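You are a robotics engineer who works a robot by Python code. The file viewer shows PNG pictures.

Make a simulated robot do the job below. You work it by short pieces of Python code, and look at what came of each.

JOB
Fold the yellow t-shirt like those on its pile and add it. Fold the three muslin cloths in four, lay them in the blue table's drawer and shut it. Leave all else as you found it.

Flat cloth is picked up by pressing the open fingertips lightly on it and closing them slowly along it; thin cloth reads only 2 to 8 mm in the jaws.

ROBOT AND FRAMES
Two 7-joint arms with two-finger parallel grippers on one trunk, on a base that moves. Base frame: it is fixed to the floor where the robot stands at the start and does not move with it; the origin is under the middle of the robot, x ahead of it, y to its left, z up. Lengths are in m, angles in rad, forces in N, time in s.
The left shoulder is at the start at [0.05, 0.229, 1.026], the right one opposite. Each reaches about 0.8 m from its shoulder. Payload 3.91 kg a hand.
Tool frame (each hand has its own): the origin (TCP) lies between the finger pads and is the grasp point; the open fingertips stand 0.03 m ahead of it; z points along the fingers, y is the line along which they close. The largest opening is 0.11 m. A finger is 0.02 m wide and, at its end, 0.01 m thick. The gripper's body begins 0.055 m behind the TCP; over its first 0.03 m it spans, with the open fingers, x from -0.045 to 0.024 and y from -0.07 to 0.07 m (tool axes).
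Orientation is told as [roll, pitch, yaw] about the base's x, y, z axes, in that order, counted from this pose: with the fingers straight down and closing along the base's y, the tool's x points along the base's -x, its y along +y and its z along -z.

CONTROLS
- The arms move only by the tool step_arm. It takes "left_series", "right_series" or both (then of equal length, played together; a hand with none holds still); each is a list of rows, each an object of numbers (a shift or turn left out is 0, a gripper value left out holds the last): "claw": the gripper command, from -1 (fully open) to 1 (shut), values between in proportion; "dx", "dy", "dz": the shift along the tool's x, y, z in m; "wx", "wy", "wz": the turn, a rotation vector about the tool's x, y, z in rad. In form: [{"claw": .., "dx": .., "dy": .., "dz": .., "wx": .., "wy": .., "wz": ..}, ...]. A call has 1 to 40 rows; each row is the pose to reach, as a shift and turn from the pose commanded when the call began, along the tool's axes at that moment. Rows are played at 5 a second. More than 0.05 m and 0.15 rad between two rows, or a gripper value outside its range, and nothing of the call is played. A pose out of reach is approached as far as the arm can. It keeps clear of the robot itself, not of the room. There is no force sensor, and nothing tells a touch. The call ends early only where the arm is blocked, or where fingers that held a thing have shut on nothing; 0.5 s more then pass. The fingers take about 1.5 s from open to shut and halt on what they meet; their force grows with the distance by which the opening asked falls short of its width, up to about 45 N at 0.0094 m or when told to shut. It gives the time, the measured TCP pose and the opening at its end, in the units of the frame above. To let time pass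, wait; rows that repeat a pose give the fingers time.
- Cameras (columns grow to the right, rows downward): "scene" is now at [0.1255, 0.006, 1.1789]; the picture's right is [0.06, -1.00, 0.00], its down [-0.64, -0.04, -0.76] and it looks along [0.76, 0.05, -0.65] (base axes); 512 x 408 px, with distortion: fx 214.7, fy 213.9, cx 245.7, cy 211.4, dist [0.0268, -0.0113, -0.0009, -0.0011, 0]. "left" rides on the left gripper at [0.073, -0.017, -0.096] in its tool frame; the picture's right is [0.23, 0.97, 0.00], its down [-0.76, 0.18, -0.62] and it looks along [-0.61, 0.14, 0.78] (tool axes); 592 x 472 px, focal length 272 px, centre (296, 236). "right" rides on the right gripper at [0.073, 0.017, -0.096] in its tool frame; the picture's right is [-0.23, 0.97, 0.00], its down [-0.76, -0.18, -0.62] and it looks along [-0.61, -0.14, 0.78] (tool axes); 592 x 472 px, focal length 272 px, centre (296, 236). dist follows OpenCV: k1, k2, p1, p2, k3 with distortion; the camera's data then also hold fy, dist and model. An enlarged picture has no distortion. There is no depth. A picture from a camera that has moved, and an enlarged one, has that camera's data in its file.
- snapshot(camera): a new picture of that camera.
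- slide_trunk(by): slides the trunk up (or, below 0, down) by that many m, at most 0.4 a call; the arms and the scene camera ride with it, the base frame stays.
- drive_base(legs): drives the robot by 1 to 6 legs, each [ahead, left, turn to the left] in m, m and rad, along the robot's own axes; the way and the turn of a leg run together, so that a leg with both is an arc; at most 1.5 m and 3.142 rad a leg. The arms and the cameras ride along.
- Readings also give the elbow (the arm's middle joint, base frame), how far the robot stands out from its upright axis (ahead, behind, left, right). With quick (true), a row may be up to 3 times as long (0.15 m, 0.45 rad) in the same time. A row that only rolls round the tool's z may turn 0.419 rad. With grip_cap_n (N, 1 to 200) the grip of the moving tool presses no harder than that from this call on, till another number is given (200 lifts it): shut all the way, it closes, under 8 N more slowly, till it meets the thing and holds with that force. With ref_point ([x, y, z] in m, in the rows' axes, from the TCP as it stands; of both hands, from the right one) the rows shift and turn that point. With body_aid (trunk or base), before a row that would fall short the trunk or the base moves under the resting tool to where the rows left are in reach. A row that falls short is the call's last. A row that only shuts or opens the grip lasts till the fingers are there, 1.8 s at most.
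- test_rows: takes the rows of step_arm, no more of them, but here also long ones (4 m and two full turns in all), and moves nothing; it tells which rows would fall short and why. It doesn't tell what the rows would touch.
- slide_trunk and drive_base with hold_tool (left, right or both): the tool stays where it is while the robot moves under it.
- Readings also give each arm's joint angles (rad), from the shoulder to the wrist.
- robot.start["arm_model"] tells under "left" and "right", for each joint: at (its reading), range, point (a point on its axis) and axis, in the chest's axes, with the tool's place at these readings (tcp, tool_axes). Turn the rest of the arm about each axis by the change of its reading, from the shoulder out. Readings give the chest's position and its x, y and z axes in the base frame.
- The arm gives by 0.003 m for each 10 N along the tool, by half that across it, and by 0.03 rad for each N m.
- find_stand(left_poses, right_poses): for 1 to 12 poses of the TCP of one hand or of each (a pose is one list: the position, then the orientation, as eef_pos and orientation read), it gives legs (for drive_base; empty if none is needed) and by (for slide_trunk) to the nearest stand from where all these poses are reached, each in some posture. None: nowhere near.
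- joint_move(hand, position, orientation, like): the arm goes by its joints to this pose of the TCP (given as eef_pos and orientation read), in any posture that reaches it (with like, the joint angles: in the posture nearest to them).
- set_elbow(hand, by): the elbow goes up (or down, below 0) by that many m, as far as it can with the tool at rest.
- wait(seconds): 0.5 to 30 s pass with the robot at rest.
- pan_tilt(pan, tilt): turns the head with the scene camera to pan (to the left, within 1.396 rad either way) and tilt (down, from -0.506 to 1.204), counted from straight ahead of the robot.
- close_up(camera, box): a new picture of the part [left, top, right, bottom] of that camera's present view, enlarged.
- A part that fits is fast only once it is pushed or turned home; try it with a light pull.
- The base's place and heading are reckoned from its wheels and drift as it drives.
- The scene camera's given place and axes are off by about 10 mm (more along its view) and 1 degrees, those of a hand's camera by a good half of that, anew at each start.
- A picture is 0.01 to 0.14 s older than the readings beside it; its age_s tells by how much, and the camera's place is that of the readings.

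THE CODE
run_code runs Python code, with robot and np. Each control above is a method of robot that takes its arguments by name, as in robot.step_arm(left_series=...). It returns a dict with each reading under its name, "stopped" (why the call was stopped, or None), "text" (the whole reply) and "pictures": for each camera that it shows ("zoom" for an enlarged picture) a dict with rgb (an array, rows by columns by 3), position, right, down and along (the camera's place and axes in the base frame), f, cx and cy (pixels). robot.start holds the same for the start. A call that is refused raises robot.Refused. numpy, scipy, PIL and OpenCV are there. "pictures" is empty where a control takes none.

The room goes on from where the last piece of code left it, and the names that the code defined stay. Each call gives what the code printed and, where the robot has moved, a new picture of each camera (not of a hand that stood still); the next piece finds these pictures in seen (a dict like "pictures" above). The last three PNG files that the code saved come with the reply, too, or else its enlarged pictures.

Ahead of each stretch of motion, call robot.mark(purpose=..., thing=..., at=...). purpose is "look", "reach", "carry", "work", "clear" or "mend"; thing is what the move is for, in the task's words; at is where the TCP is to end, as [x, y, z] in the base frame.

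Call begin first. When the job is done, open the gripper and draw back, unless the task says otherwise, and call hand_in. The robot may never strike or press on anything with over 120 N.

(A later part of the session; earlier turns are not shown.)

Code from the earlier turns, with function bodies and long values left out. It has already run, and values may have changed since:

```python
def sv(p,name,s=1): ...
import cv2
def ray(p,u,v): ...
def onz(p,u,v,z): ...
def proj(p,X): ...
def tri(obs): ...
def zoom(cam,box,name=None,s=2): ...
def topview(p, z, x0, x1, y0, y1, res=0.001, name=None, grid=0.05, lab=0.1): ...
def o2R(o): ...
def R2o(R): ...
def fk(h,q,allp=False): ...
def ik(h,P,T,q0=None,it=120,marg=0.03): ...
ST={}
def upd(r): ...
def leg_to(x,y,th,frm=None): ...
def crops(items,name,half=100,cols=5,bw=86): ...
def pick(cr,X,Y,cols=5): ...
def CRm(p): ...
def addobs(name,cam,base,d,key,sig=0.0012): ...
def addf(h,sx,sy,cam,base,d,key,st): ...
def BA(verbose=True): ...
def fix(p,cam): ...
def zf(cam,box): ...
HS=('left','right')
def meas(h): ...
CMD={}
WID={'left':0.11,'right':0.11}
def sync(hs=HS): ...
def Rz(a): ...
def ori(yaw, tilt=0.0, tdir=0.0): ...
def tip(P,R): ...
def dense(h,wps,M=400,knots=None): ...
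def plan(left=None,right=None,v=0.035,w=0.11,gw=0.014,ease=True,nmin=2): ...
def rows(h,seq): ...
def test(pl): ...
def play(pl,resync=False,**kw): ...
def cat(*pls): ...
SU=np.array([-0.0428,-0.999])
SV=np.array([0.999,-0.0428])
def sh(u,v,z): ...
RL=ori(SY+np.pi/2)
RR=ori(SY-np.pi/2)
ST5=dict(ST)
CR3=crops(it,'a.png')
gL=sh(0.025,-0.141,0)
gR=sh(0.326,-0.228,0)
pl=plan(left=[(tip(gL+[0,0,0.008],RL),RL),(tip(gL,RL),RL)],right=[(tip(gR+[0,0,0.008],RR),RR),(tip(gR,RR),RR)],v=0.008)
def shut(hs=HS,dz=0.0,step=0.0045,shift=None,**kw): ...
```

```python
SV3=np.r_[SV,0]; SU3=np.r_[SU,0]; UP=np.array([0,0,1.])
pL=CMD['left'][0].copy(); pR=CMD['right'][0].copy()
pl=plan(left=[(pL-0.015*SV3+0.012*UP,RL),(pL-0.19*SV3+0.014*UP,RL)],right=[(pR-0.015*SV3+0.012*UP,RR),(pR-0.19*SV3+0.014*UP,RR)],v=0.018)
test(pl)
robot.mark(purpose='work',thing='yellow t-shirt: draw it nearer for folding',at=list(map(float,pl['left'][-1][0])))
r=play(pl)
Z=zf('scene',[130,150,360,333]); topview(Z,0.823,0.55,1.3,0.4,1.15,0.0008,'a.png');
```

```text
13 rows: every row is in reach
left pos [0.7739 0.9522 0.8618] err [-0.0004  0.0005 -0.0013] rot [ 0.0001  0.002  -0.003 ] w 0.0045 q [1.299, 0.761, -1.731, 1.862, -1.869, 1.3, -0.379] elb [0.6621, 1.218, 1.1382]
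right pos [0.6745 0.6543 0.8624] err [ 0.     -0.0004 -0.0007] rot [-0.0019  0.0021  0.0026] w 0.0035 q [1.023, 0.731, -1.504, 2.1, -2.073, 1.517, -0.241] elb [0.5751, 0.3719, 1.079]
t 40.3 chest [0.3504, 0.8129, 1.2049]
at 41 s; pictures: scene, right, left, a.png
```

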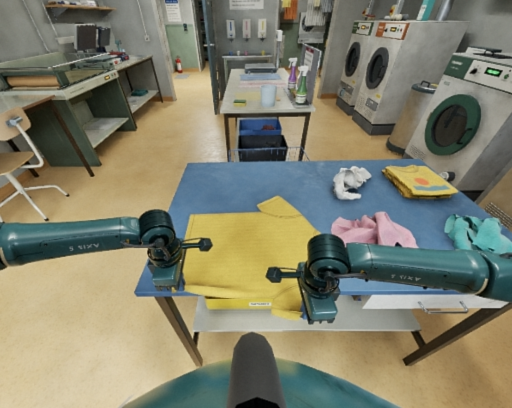

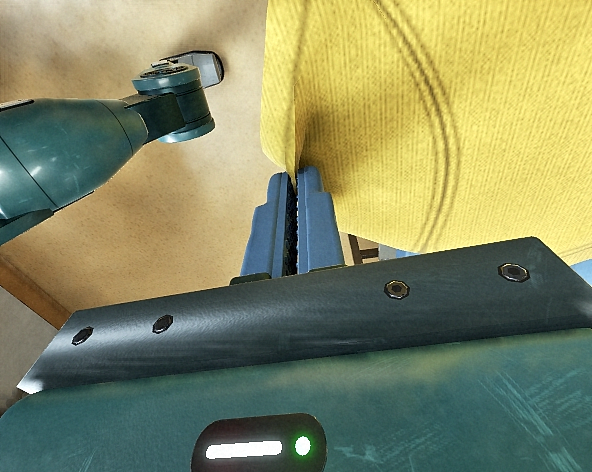

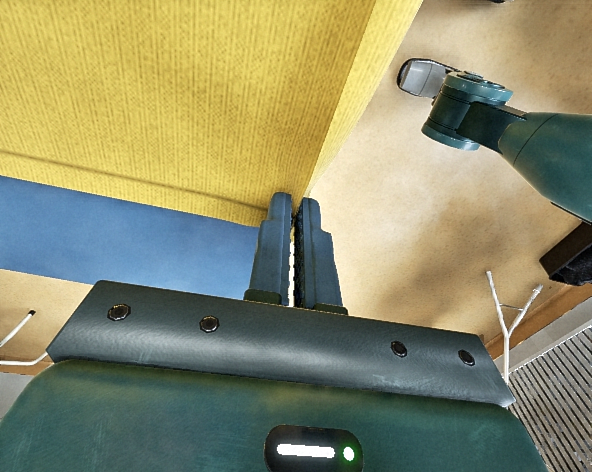

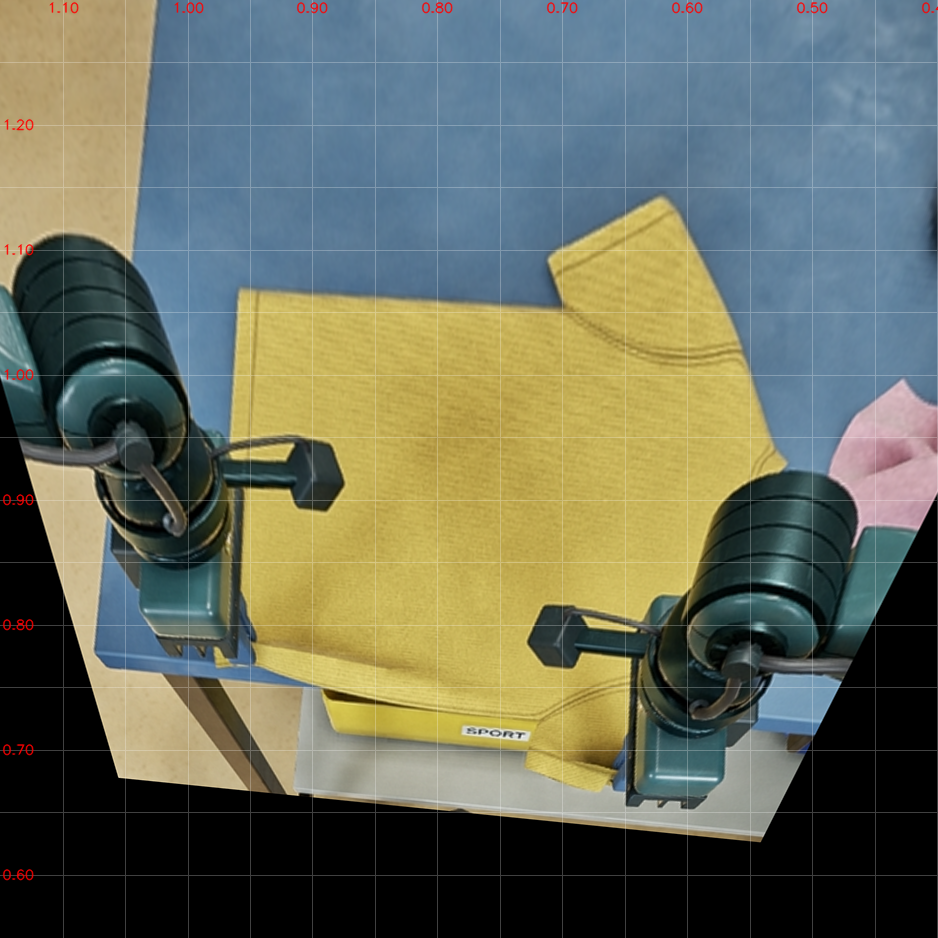

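```python
P6=dict(seen)
zr=zf('right',[0,0,290,232]); zl=zf('left',[340,0,592,202]); sv(zr,'a.png',1.6); sv(zl,'b.png',1.6)
def rob(X):
    x,y,t=ST['robot x, y, heading']; return Rz(-t)@(np.array(X)-np.array([x,y,0]))
L=fix(P6['left'],'left'); R_=fix(P6['right'],'right')
X,e=tri([(L,398,76),(R_,223,68)]); print('foot',rob(X),e)
X,e=tri([(L,472,77),(R_,163,70)]); print('knee cap',rob(X),e)
X,e=tri([(L,430,108),(R_,207,100)]); print('knee front',rob(X),e)
```

```text
foot [0.5376 0.0165 1.4376] [0.07770372859512072, 0.07770372859512066]
knee cap [0.2752 0.0087 0.7349] [0.08344412876884723, 0.08344412876884698]
knee front [0.5232 0.0206 1.2725] [0.07133155504255334, 0.0713315550425534]
at 41 s; pictures: a.png, b.png
```

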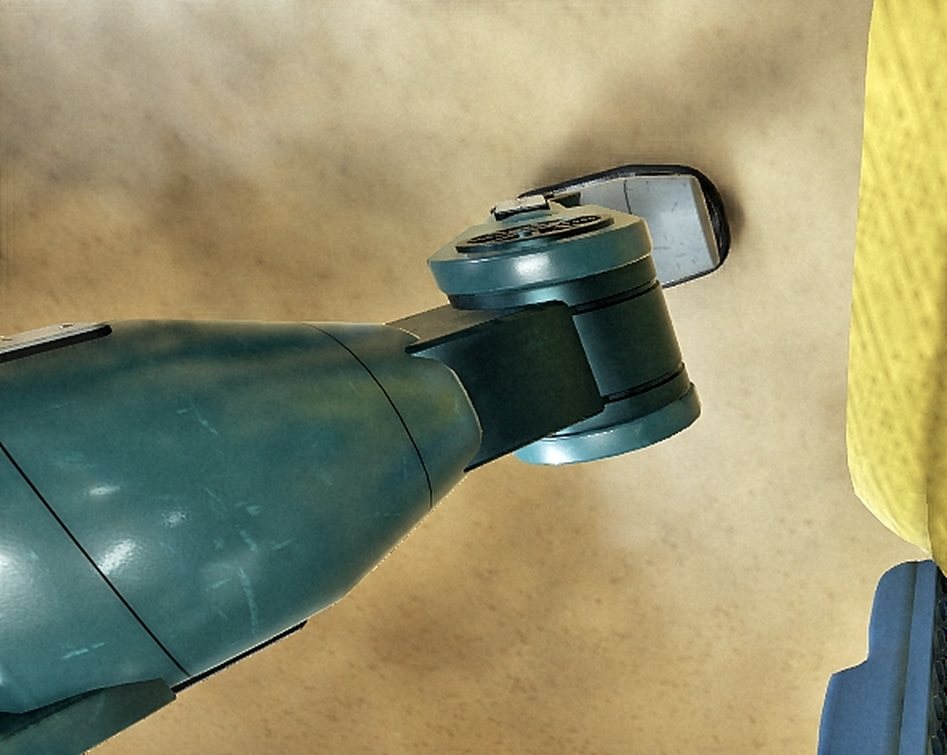

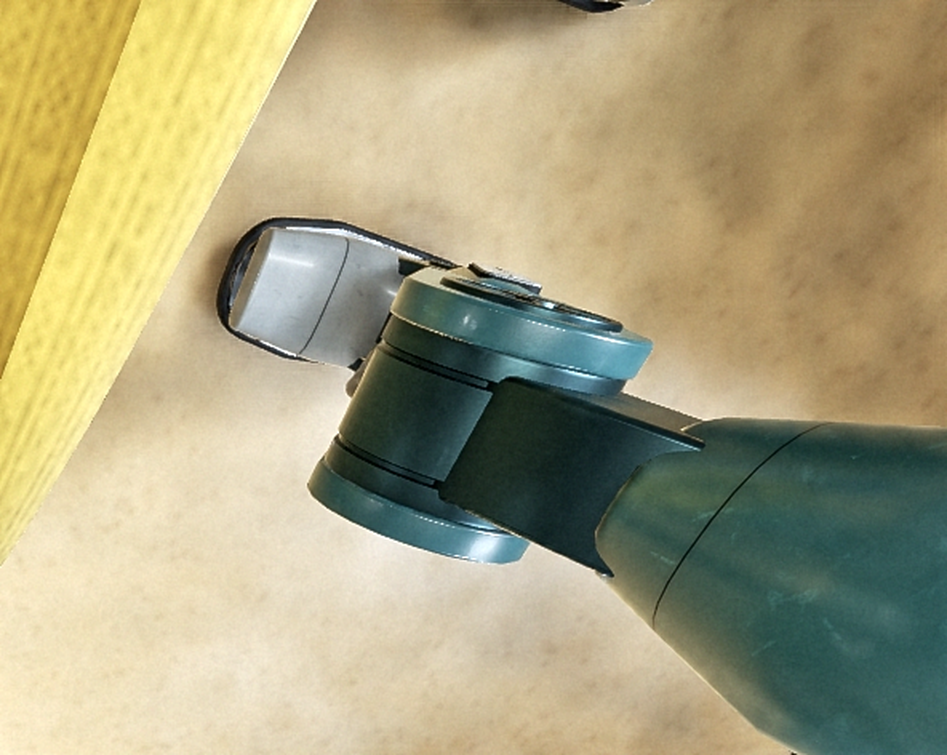

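```python
def ony(p,u,v,y):
    o,d=ray(p,u,v); o=rob(o); d=Rz(-ST['robot x, y, heading'][2])@d; return o+d*(y-o[1])/d[1]
fr=rob(onz(zr,730/1.6,230/1.6,0.0)); fl=rob(onz(zl,217/1.6,290/1.6,0)); print(fr,fl)
for z in (0.4,0.45,0.5,0.55): print(z,rob(onz(zr,680/1.6,335/1.6,z)),rob(onz(zl,358/1.6,400/1.6,z)))
for uv in [(480,430),(300,450),(0,520)]:
    for z in (0.6,0.7,0.8): print(uv,z,rob(onz(zr,uv[0]/1.6,uv[1]/1.6,z)))
print(rob(L['position']),rob(R_['position']))
s=fix(P6['scene'],'scene'); print('leg',rob(onz(s,200,368,0)),'shelf',[rob(onz(s,250,331,z)) for z in (0.15,0.2,0.25)], 'edge',rob(onz(s,250,293.5,0.818)))
```

```text
[ 0.1063 -0.1373  0.    ] [0.0949 0.1502 0.    ]
0.4 [ 0.1605 -0.1509  0.4   ] [0.142  0.1508 0.4   ]
0.45 [ 0.1775 -0.1432  0.45  ] [0.168  0.1453 0.45  ]
0.5 [ 0.1945 -0.1354  0.5   ] [0.194  0.1399 0.5   ]
0.55 [ 0.2115 -0.1277  0.55  ] [0.2201 0.1344 0.55  ]
(480, 430) 0.6 [ 0.1359 -0.1368  0.6   ]
(480, 430) 0.7 [ 0.1956 -0.1166  0.7   ]
(480, 430) 0.8 [ 0.2553 -0.0964  0.8   ]
(300, 450) 0.6 [ 0.0595 -0.1295  0.6   ]
(300, 450) 0.7 [ 0.1404 -0.1113  0.7   ]
(300, 450) 0.8 [ 0.2213 -0.0932  0.8   ]
(0, 520) 0.6 [-0.087  -0.1302  0.6   ]
(0, 520) 0.7 [ 0.0345 -0.1118  0.7   ]
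(0, 520) 0.8 [ 0.1561 -0.0935  0.8   ]
[0.435  0.0894 0.9629] [ 0.3512 -0.064   0.9605]
leg [0.4255 0.2529 0.    ] shelf [array([ 0.5421, -0.01  ,  0.15  ]), array([ 0.5247, -0.0095,  0.2   ]), array([ 0.5073, -0.009 ,  0.25  ])] edge [ 0.3994 -0.0062  0.818 ]
at 41 s; pictures: none, as the robot has not moved
```

```python
SY=-0.058; SU=np.array([np.sin(SY),-np.cos(SY)]); SV=np.array([np.cos(SY),np.sin(SY)]); Hc=np.array([0.905,0.9675])
SV3=np.r_[SV,0]; SU3=np.r_[SU,0]
def uv(X): d=np.array(X[:2])-Hc; return np.array([d@SU,d@SV])
def ftip(h): P,R=CMD[h]; return P+0.03*R[:,2]
uL,vL=uv(ftip('left')); uR,vR=uv(ftip('right')); print(uL,vL,uR,vR)
def arc(u,v0,v1,H,a,yaw,tmax,tdir,h0=0.014,h1=0.010):
    v=(v0+v1)/2-(v1-v0)/2*np.cos(a); z=h0+(h1-h0)*a/np.pi+H*np.sin(a)
    R=ori(yaw,tmax*a/np.pi,tdir); return (tip(sh(u,v,z),R),R)
A=np.radians([25,50,75,100])
aL=lambda a:arc(uL,vL,-0.050,0.022,a,SY+np.pi/2,0.68,np.pi+SY)
aR=lambda a:arc(uR,vR,0.036,0.080,a,SY-np.pi/2,0.68,np.pi+SY)
pl=plan(left=[aL(a) for a in A],right=[aR(a) for a in A],v=0.018)
test(pl)
robot.mark(purpose='work',thing='yellow t-shirt: fold the near side in',at=list(map(float,aR(np.pi)[0])))
r=play(pl)
r=upd(robot.drive_base(legs=[leg_to(0.51,0.79,0.04)],hold_tool='both')); print(r['text'])
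print({h:meas(h)[0]-CMD[h][0] for h in HS}); sync()
```

```text
0.02336022931773378 -0.12960279701635638 0.3256211684287197 -0.21201586995108485
12 rows: every row is in reach
left pos [0.8313 0.9481 0.8785] err [-0.0006 -0.0002 -0.0009] rot [-0.0042 -0.0025  0.0002] w 0.0045 q [1.333, 0.52, -1.676, 1.278, -1.436, 1.564, -0.799] elb [0.699, 1.152, 1.1379]
right pos [0.8314 0.6447 0.9352] err [ 0.0006 -0.0009 -0.0013] rot [-0.0039  0.0015 -0.0012] w 0.0032 q [1.278, 0.368, -1.368, 1.166, -1.597, 1.824, -0.789] elb [0.6581, 0.4649, 1.1242]
t 43.3 chest [0.3506, 0.8129, 1.2059]
t: 47.3
left_eef_pos: [0.8309, 0.9477, 0.8782]
left_orientation: [0.377, -0.002, 1.511]
left_gripper_width: 0.0045
left_joint angles: [1.285, 0.693, -1.726, 1.908, -1.55, 1.489, -0.449]
left_elbow: [0.7881, 1.2111, 1.132]
right_eef_pos: [0.8307, 0.6448, 0.9357]
right_orientation: [-0.38, -0.002, -1.627]
right_gripper_width: 0.0032
right_joint angles: [1.1, 0.789, -1.339, 2.042, -1.543, 1.719, -0.239]
right_elbow: [0.7861, 0.364, 1.104]
trunk travel left (down, up): [-0.426, 0.077]
robot x, y, heading: [0.511, 0.792, 0.039]
stands out: [0.45, 0.3, 0.48, 0.5]
chest position: [0.5123, 0.7897, 1.2057]
chest axes: [[0.9994, 0.0345, 0.0002], [-0.0345, 0.9994, 0.0001], [-0.0002, -0.0001, 1.0]]
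head pan, tilt: [0.002, 0.719]
{'left': array([-0.001 , -0.0006, -0.0012]), 'right': array([-0.0001, -0.0008, -0.0008])}
at 47 s; pictures: scene, right, left
```

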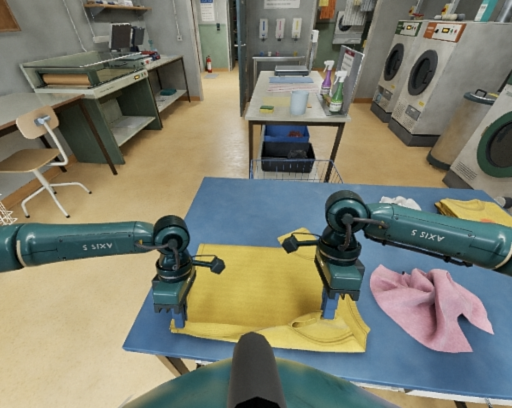

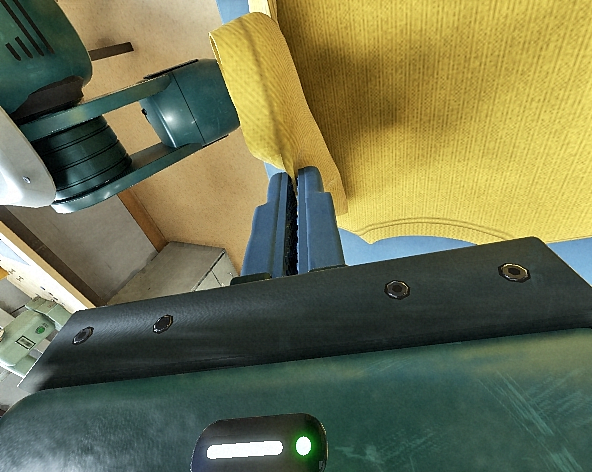

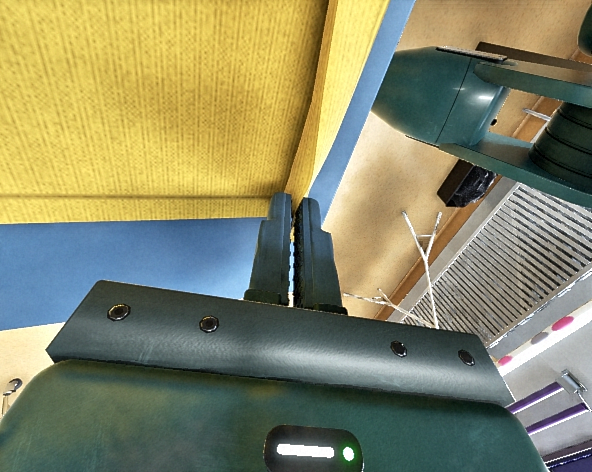

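```python
Z=zf('scene',[130,200,400,408]); sv(Z,'b.png',2); topview(Z,0.823,0.7,1.25,0.45,1.1,0.0006,'a.png');
```

```text
at 48 s; pictures: b.png, a.png
```

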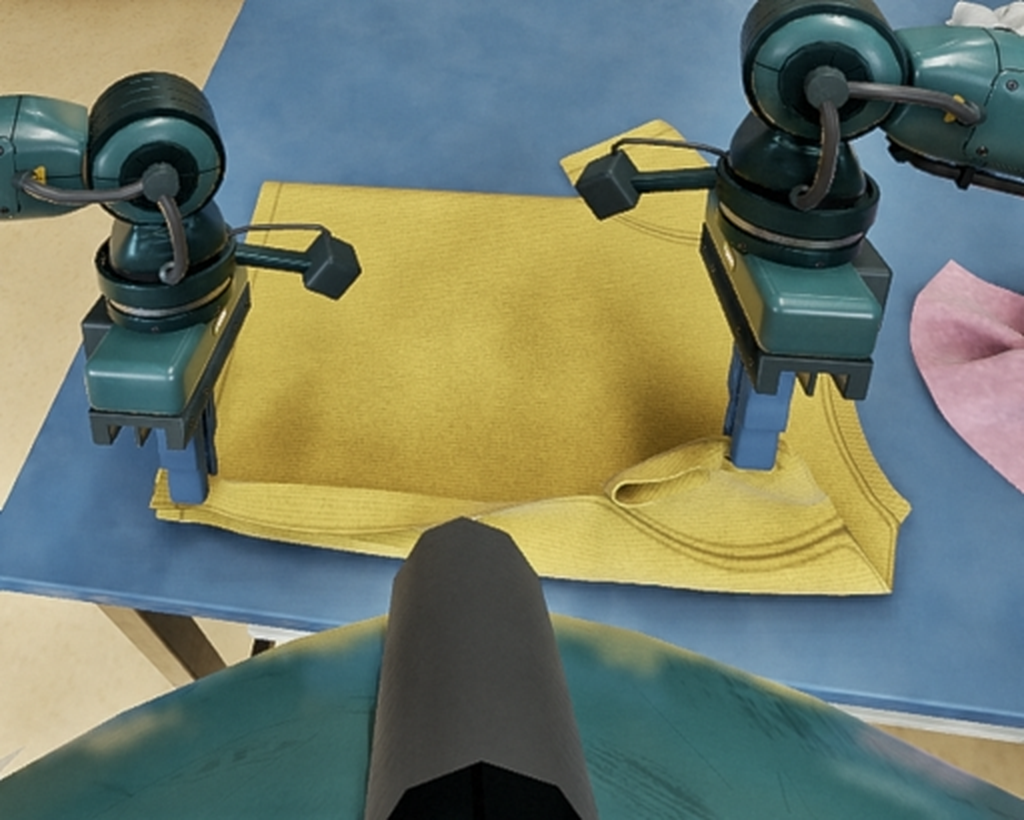

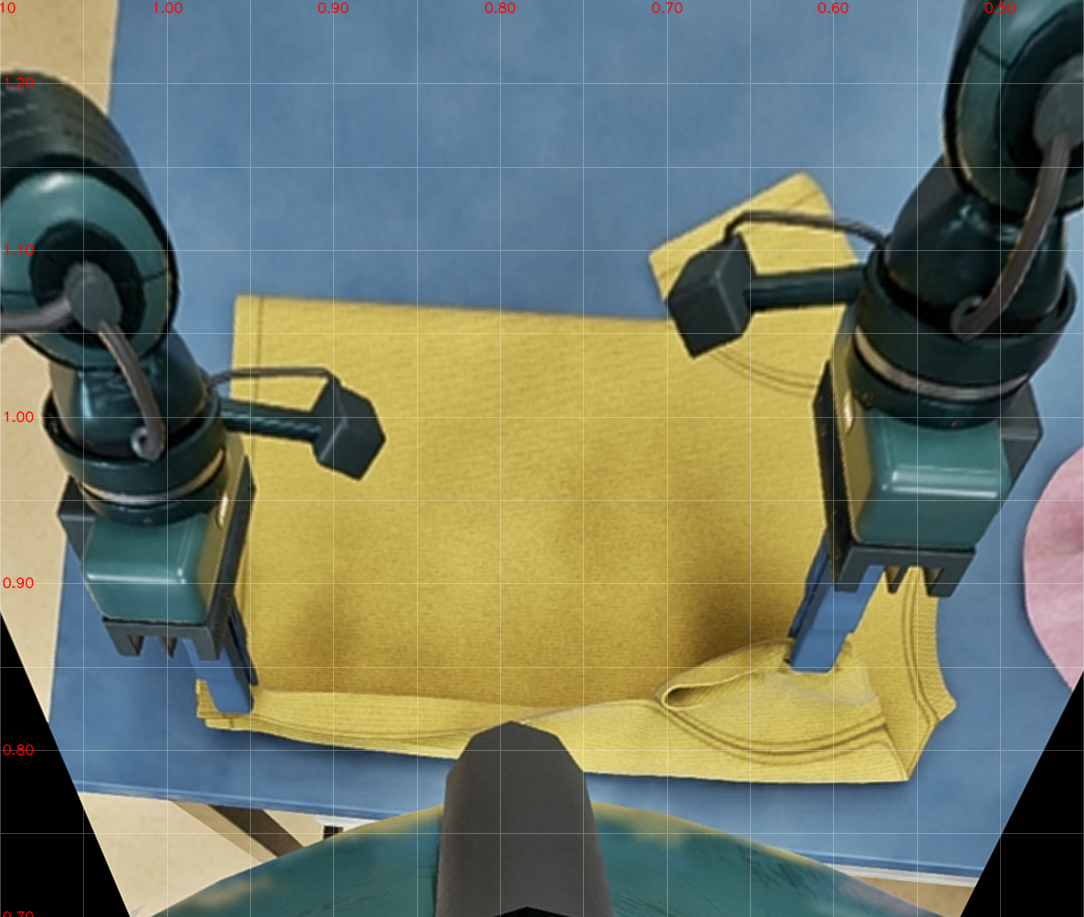

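```python
Hc=np.array([0.909,0.9675])
A=np.radians([125,150,180])
pl=plan(left=[aL(a) for a in A],right=[aR(a) for a in A],v=0.016)
test(pl)
r=play(pl)
def shirtview(name='a.png',z=0.826):
    Z=zf('scene',[130,200,400,408]); sv(Z,'b.png',2); im,_=topview(Z,z,0.7,1.25,0.45,1.1,0.0006)
    for v in (-0.0875,0,0.0875):
        a=sh(-0.02,v,0); b=sh(0.46,v,0)
        cv2.line(im,(int((1.1-a[1])/0.0006),int((1.25-a[0])/0.0006)),(int((1.1-b[1])/0.0006),int((1.25-b[0])/0.0006)),(255,0,255),1)
    sv(im,name); return Z
Z=shirtview()
```

```text
12 rows: every row is in reach
left pos [0.8769 0.9457 0.8525] err [ 0.0003 -0.0003  0.0011] rot [-0.0028  0.0032  0.0002] w 0.0043 q [1.222, 0.48, -1.71, 1.388, -1.319, 1.682, -0.75] elb [0.816, 1.155, 1.106]
right pos [0.9452 0.6391 0.8515] err [ 0.0003 -0.0001  0.0001] rot [-0.0042 -0.0028  0.0028] w 0.0032 q [1.086, 0.436, -1.396, 1.105, -1.485, 1.841, -0.796] elb [0.8312, 0.4581, 1.0741]
t 50.6 chest [0.512, 0.7898, 1.2058]
at 51 s; pictures: scene, right, left, b.png, a.png
```

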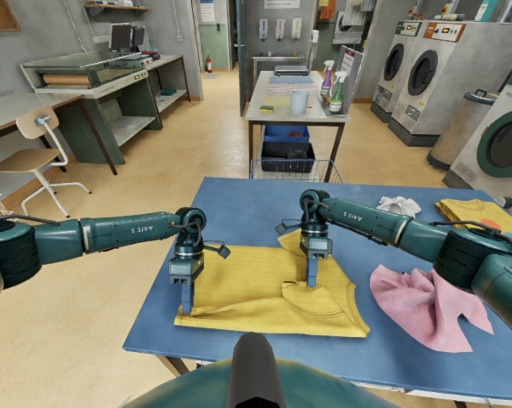

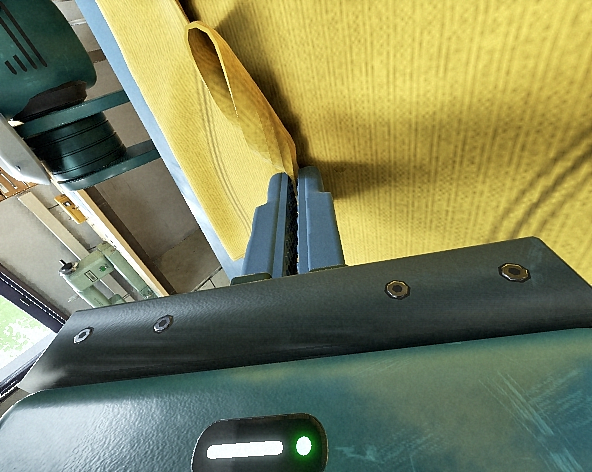

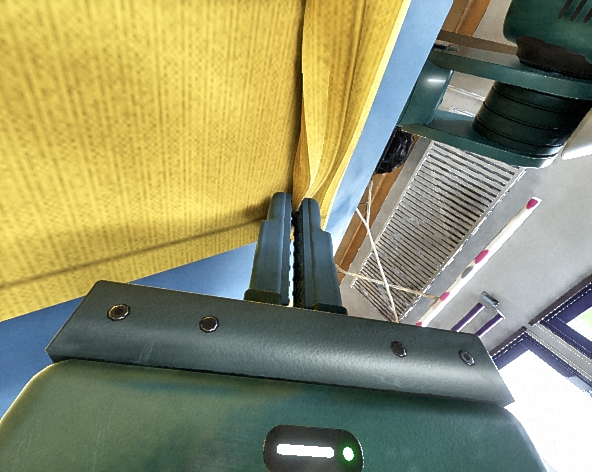

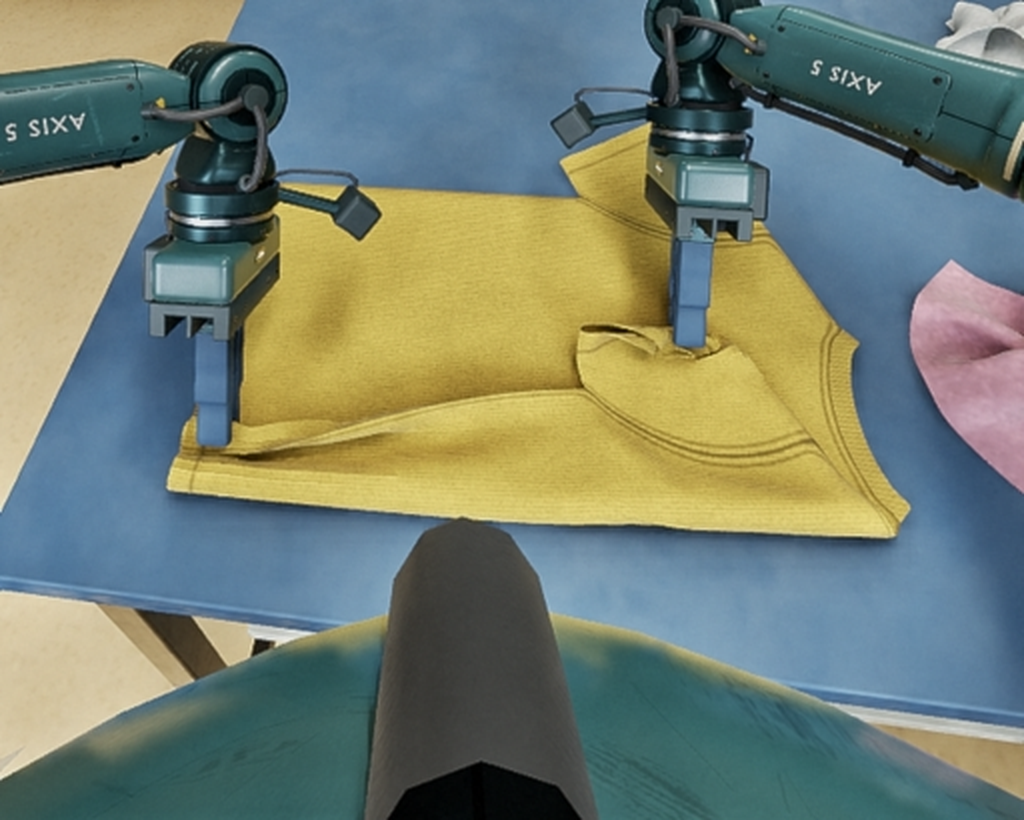

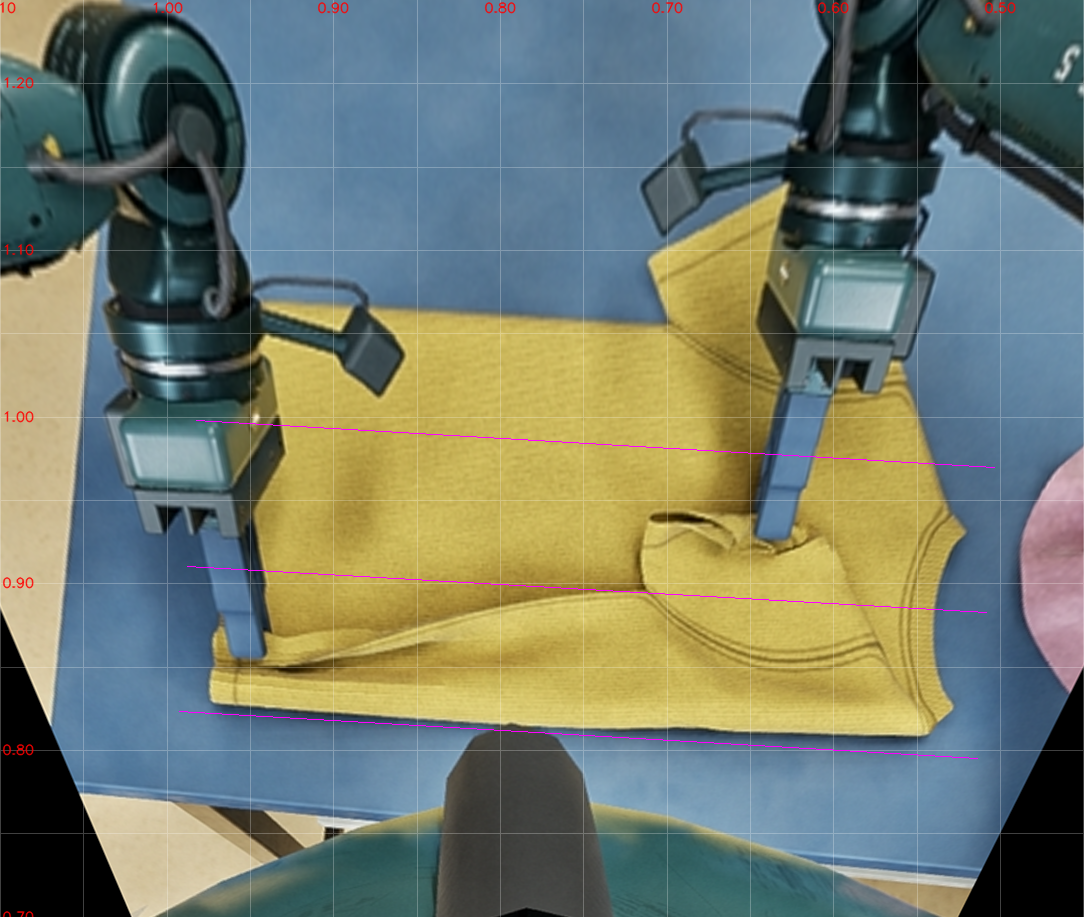

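```python
RL=ori(SY+np.pi/2); RR=ori(SY-np.pi/2)
def lift_dir(R): y=R[:,1]; return y if y[2]>0 else -y
wp={}
gF={'left':sh(0.025,0.141,0),'right':sh(0.326,0.228,0)}; RV={'left':RL,'right':RR}
print(uv([1.146,0.617]),uv([1.097,0.711]),uv([1.073,0.958]))
for h in HS:
    P,R=CMD[h]; P=P+(-0.012*SV3 if h=='right' else 0)+0.001*UP; d=lift_dir(R)
    P1_=P+d*0.011
    P2_=P1_-R[:,2]*0.03+0.008*SV3
    wp[h]=[(P,R,0.0),(P1_,R,0.026),(P2_,R,0.030),(tip(gF[h]+0.04*UP,RV[h]),RV[h],0.034)]
p1=plan(left=wp['left'][:3],right=wp['right'][:3],v=0.012,gw=0.006)
robot.mark(purpose='clear',thing='yellow t-shirt: let go of the near side',at=list(map(float,wp['left'][2][0])))
r=play(p1)
p2=plan(left=wp['left'][3:],right=wp['right'][3:]); test(p2)
robot.mark(purpose='reach',thing='yellow t-shirt: far hem corner and sleeve',at=list(map(float,tip(gF['left'],RL))))
r=play(p2)
Z=shirtview()
```

```text
[0.3362 0.2569] [0.2452 0.2026] [-0.      0.1643]
left pos [0.8951 0.9452 0.883 ] err [0.0003 0.0003 0.0003] rot [-0.0049  0.0023 -0.0028] w 0.0302 q [1.276, 0.468, -1.682, 1.36, -1.283, 1.749, -0.757] elb [0.823, 1.1519, 1.1201]
right pos [0.9513 0.6393 0.8826] err [ 0.0001  0.0004 -0.0001] rot [-0.0021 -0.0009  0.0038] w 0.0312 q [1.189, 0.459, -1.482, 1.143, -1.372, 1.841, -0.77] elb [0.841, 0.4519, 1.1]
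t 53.6 chest [0.5125, 0.7898, 1.2054]
8 rows: every row is in reach
left pos [1.0488 0.9346 0.8881] err [ 0.0005  0.0002 -0.    ] rot [-0.0019  0.0021 -0.0028] w 0.0333 q [1.37, 0.414, -1.66, 1.251, -1.691, 1.353, -0.806] elb [0.8361, 1.1371, 1.146]
right pos [1.1186 0.6296 0.8881] err [ 0.0009  0.0008 -0.    ] rot [-0.0037  0.0052  0.0038] w 0.0343 q [1.316, 0.351, -1.506, 0.888, -1.744, 1.408, -0.937] elb [0.8621, 0.4849, 1.1318]
t 55.7 chest [0.5127, 0.7897, 1.2054]
at 56 s; pictures: scene, right, left, b.png, a.png
```

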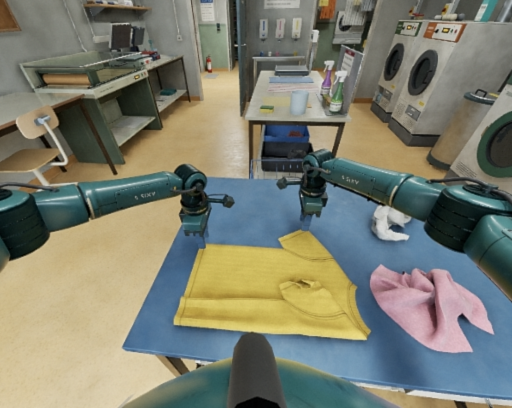

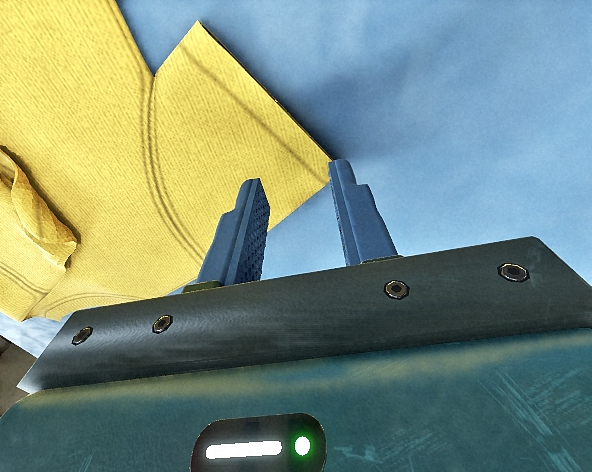

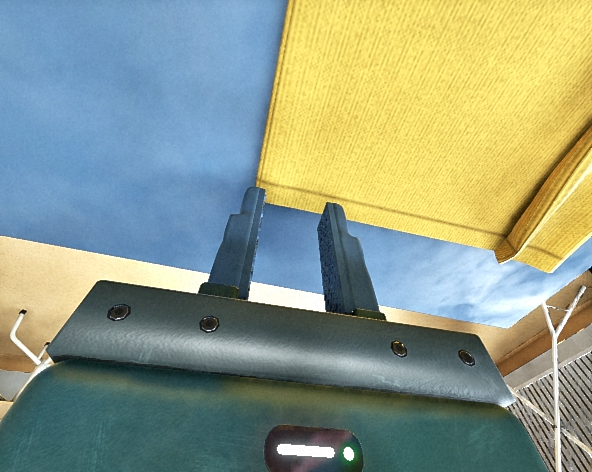

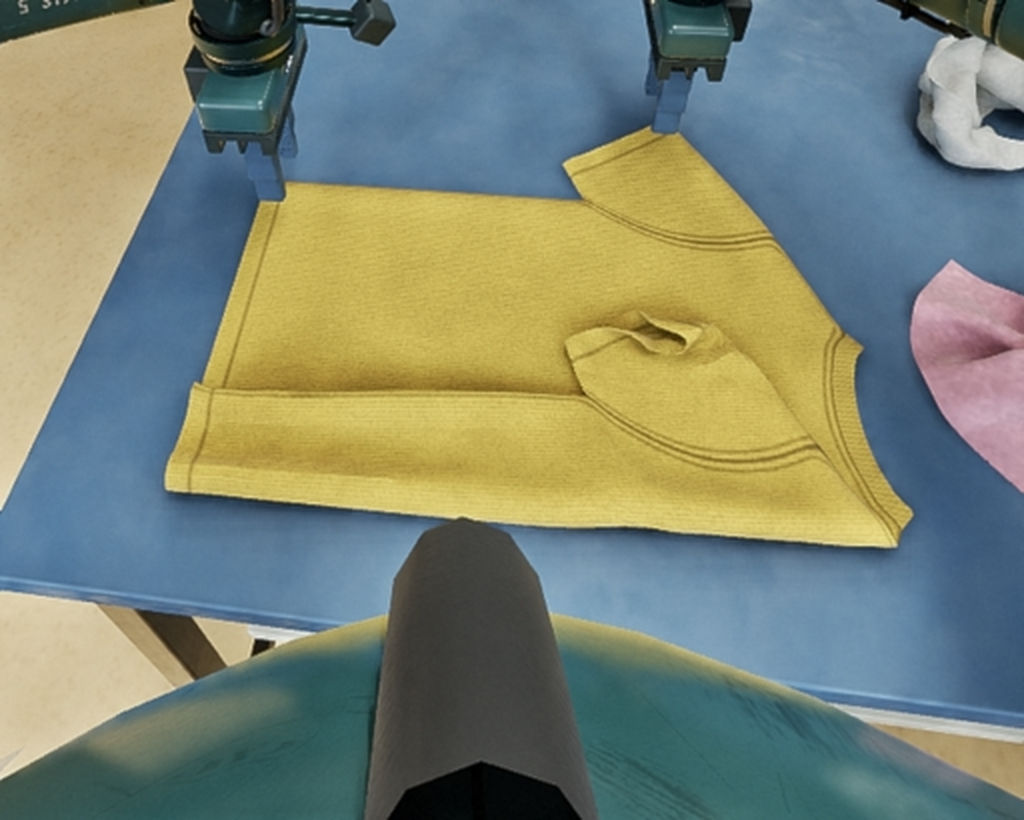

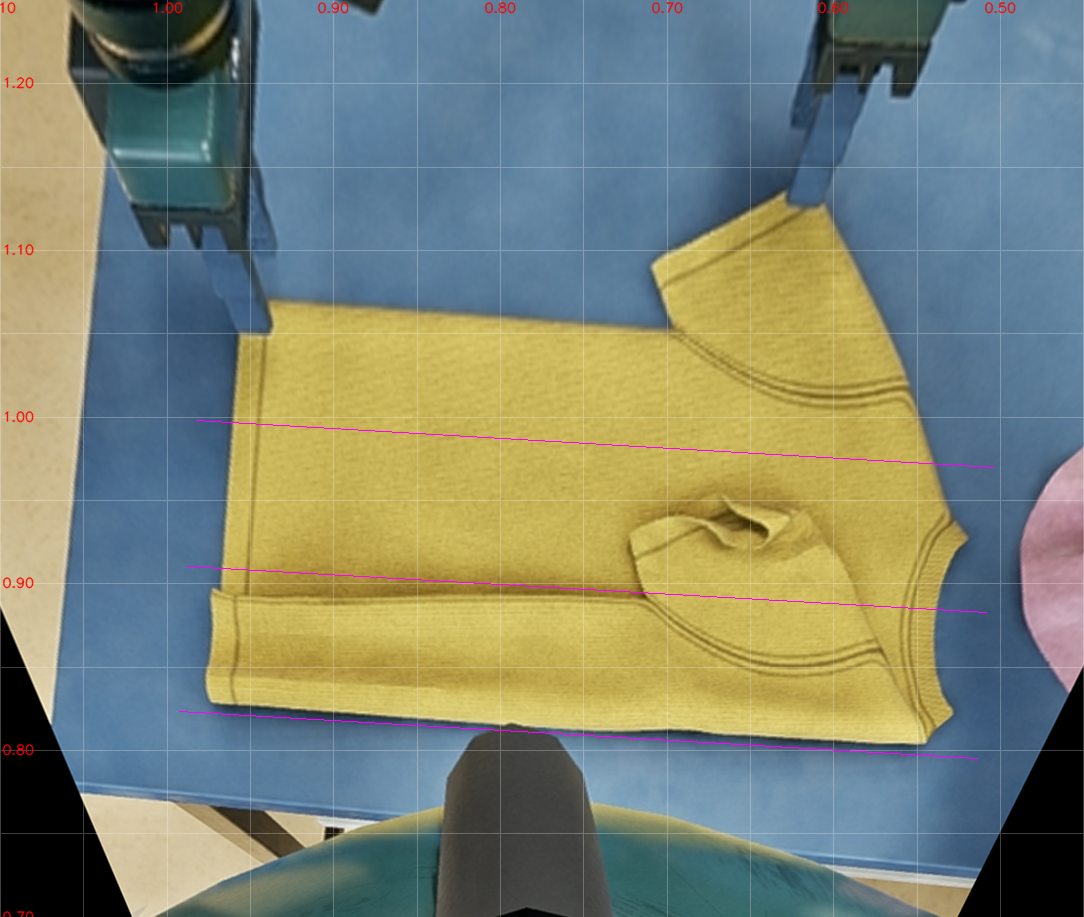

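```python
ZC=0.8188   # commanded fingertip height for a light press on flat cloth
def shut(hs=HS,dz=0.0,step=0.004,shift=None,**kw):
    n=int(np.ceil(max(WID[h] for h in hs)/step)); pl={}
    for h in hs:
        P,R=CMD[h]; s=np.array([0,0,dz])+(0 if shift is None else np.array(shift[h]))
        pl[h]=[(P+s*(k+1)/n,R,WID[h]*(1-(k+1)/n)) for k in range(n)]
        pl[h].append((P+s,R,0.0))
    return play(pl,**kw)
gF={'left':sh(0.025,0.140,0),'right':sh(0.328,0.228,0)}
for g in gF.values(): g[2]=ZC
pl=plan(**{h:[(tip(gF[h]+0.008*UP,RV[h]),RV[h],0.030),(tip(gF[h],RV[h]),RV[h],0.030)] for h in HS},v=0.010)
r=play(pl)
robot.mark(purpose='work',thing='yellow t-shirt: pinch the far side',at=list(map(float,CMD['left'][0])))
r=shut(shift={h:-0.004*SV3 for h in HS})
Z=shirtview()
```

```text
left pos [1.0475 0.9345 0.8508] err [0.0002 0.0001 0.002 ] rot [-0.0019  0.0021 -0.0008] w 0.0302 q [1.307, 0.386, -1.681, 1.189, -1.721, 1.29, -0.827] elb [0.8351, 1.1279, 1.1271]
right pos [1.1171 0.6272 0.849 ] err [-0.0005  0.0004  0.0002] rot [-0.0032 -0.0038  0.0038] w 0.0302 q [1.257, 0.323, -1.52, 0.822, -1.763, 1.33, -0.967] elb [0.859, 0.4931, 1.1139]
t 57.6 chest [0.5119, 0.7897, 1.2055]
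left pos [1.0439 0.9343 0.851 ] err [ 0.0006 -0.0004  0.0022] rot [0.     0.     0.0002] w 0.0032 q [1.309, 0.394, -1.684, 1.213, -1.73, 1.288, -0.808] elb [0.834, 1.131, 1.1268]
right pos [1.1139 0.627  0.8494] err [ 0.0003 -0.0001  0.0006] rot [-0.0031 -0.0018  0.0058] w 0.002 q [1.255, 0.337, -1.522, 0.85, -1.763, 1.333, -0.955] elb [0.858, 0.4889, 1.1138]
t 61.6 chest [0.5121, 0.7897, 1.2055]
at 62 s; pictures: scene, right, left, b.png, a.png
```

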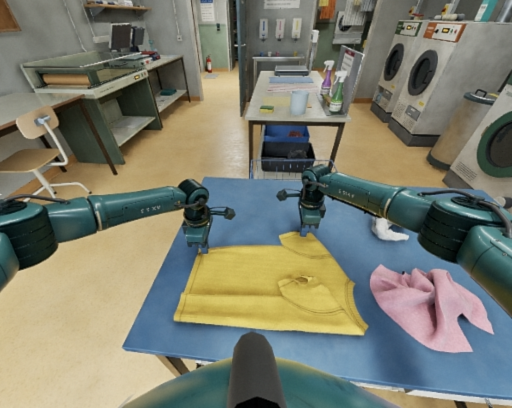

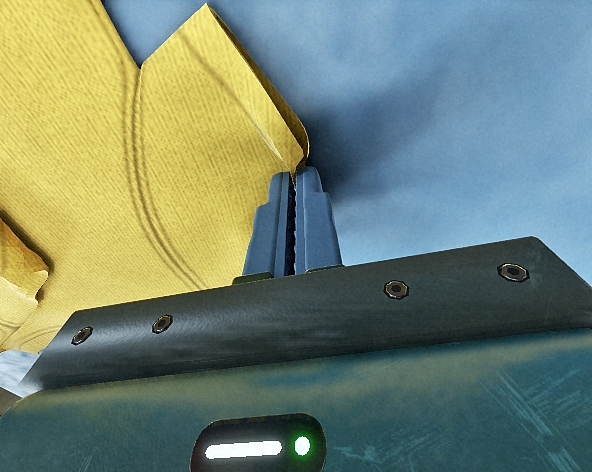

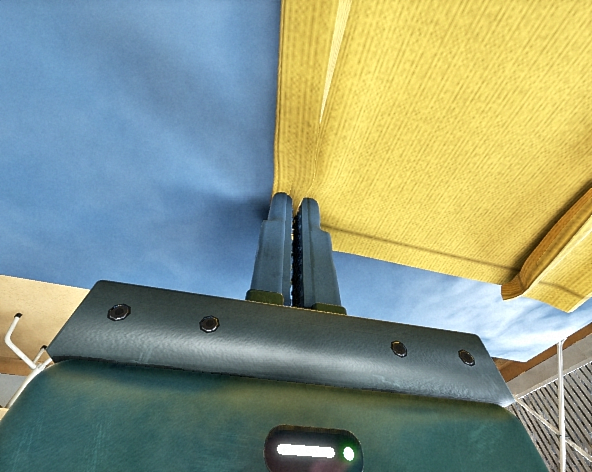

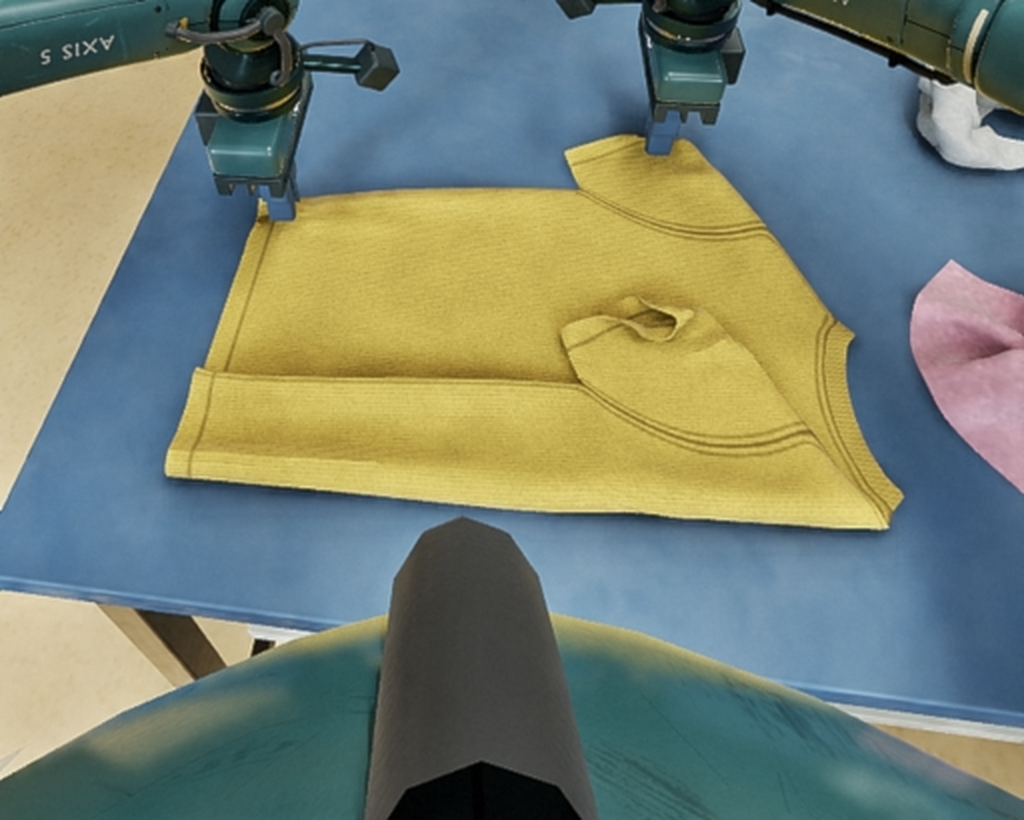

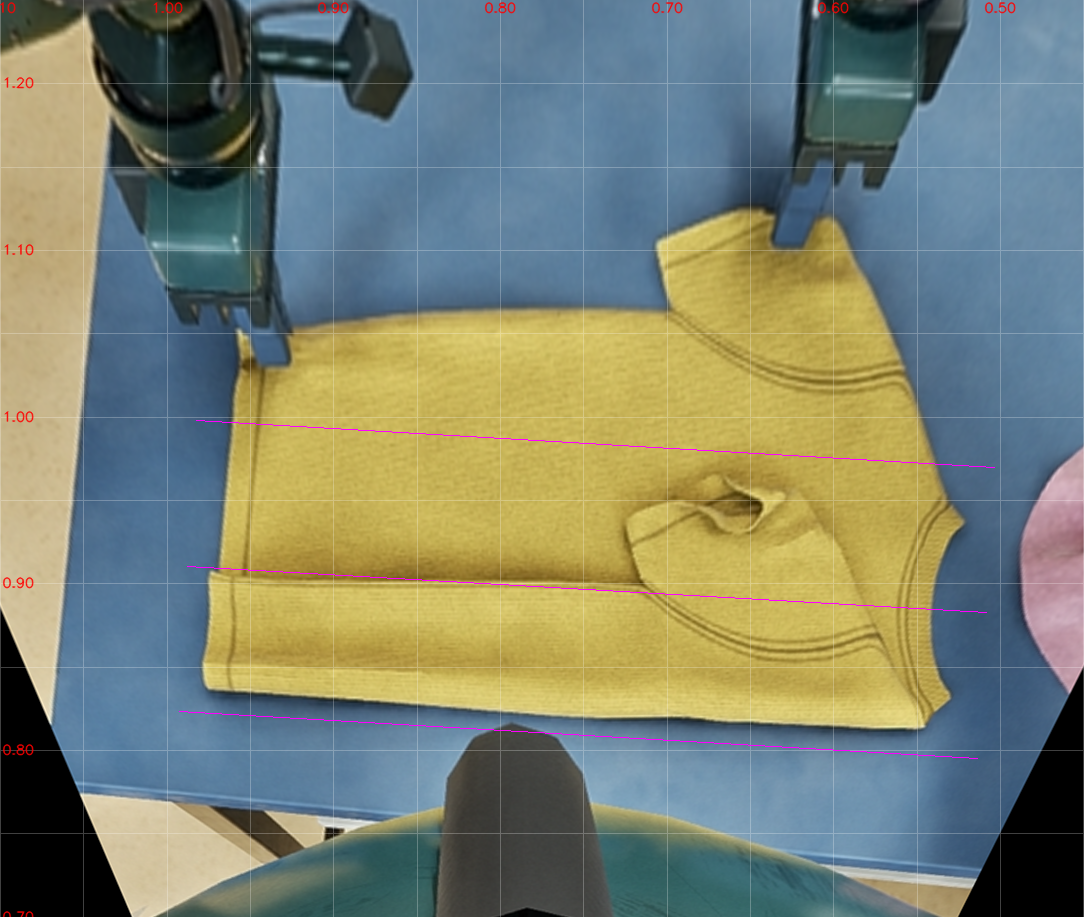

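```python
uL,vL=uv(ftip('left')); uR,vR=uv(ftip('right')); print(uL,vL,uR,vR)
aL=lambda a:arc(uL,vL,0.073,0.020,a,SY+np.pi/2,0.68,SY,h0=0.008,h1=0.011)
aR=lambda a:arc(uR,vR,-0.010,0.072,a,SY-np.pi/2,0.62,SY,h0=0.008,h1=0.022)
A=np.radians([12,30,50,75,100,125,150,180])
pl=plan(left=[aL(a) for a in A],right=[aR(a) for a in A],v=0.018)
r=test(pl)
if 'every row is in reach' in r['text']:
    robot.mark(purpose='work',thing='yellow t-shirt: fold the far side in',at=list(map(float,aR(np.pi)[0])))
    r=play(pl); Z=shirtview()
```

```text
0.02500000000000002 0.13599999999999998 0.3279999999999999 0.22399999999999998
20 rows: every row is in reach
left pos [0.9616 0.9392 0.8525] err [ 0.     -0.0002  0.0001] rot [-0.0022 -0.0039  0.0002] w 0.0032 q [1.182, 0.723, -1.848, 2.009, -2.822, 1.161, 0.033] elb [0.773, 1.2181, 1.107]
right pos [0.8622 0.6409 0.8643] err [-0.0004 -0.0007 -0.0002] rot [0.0001 0.002  0.0008] w 0.002 q [1.271, 0.756, -2.089, 2.344, -2.857, 1.47, 0.414] elb [0.8011, 0.3699, 1.126]
t 66.2 chest [0.5123, 0.7896, 1.2054]
at 66 s; pictures: scene, right, left, b.png, a.png
```

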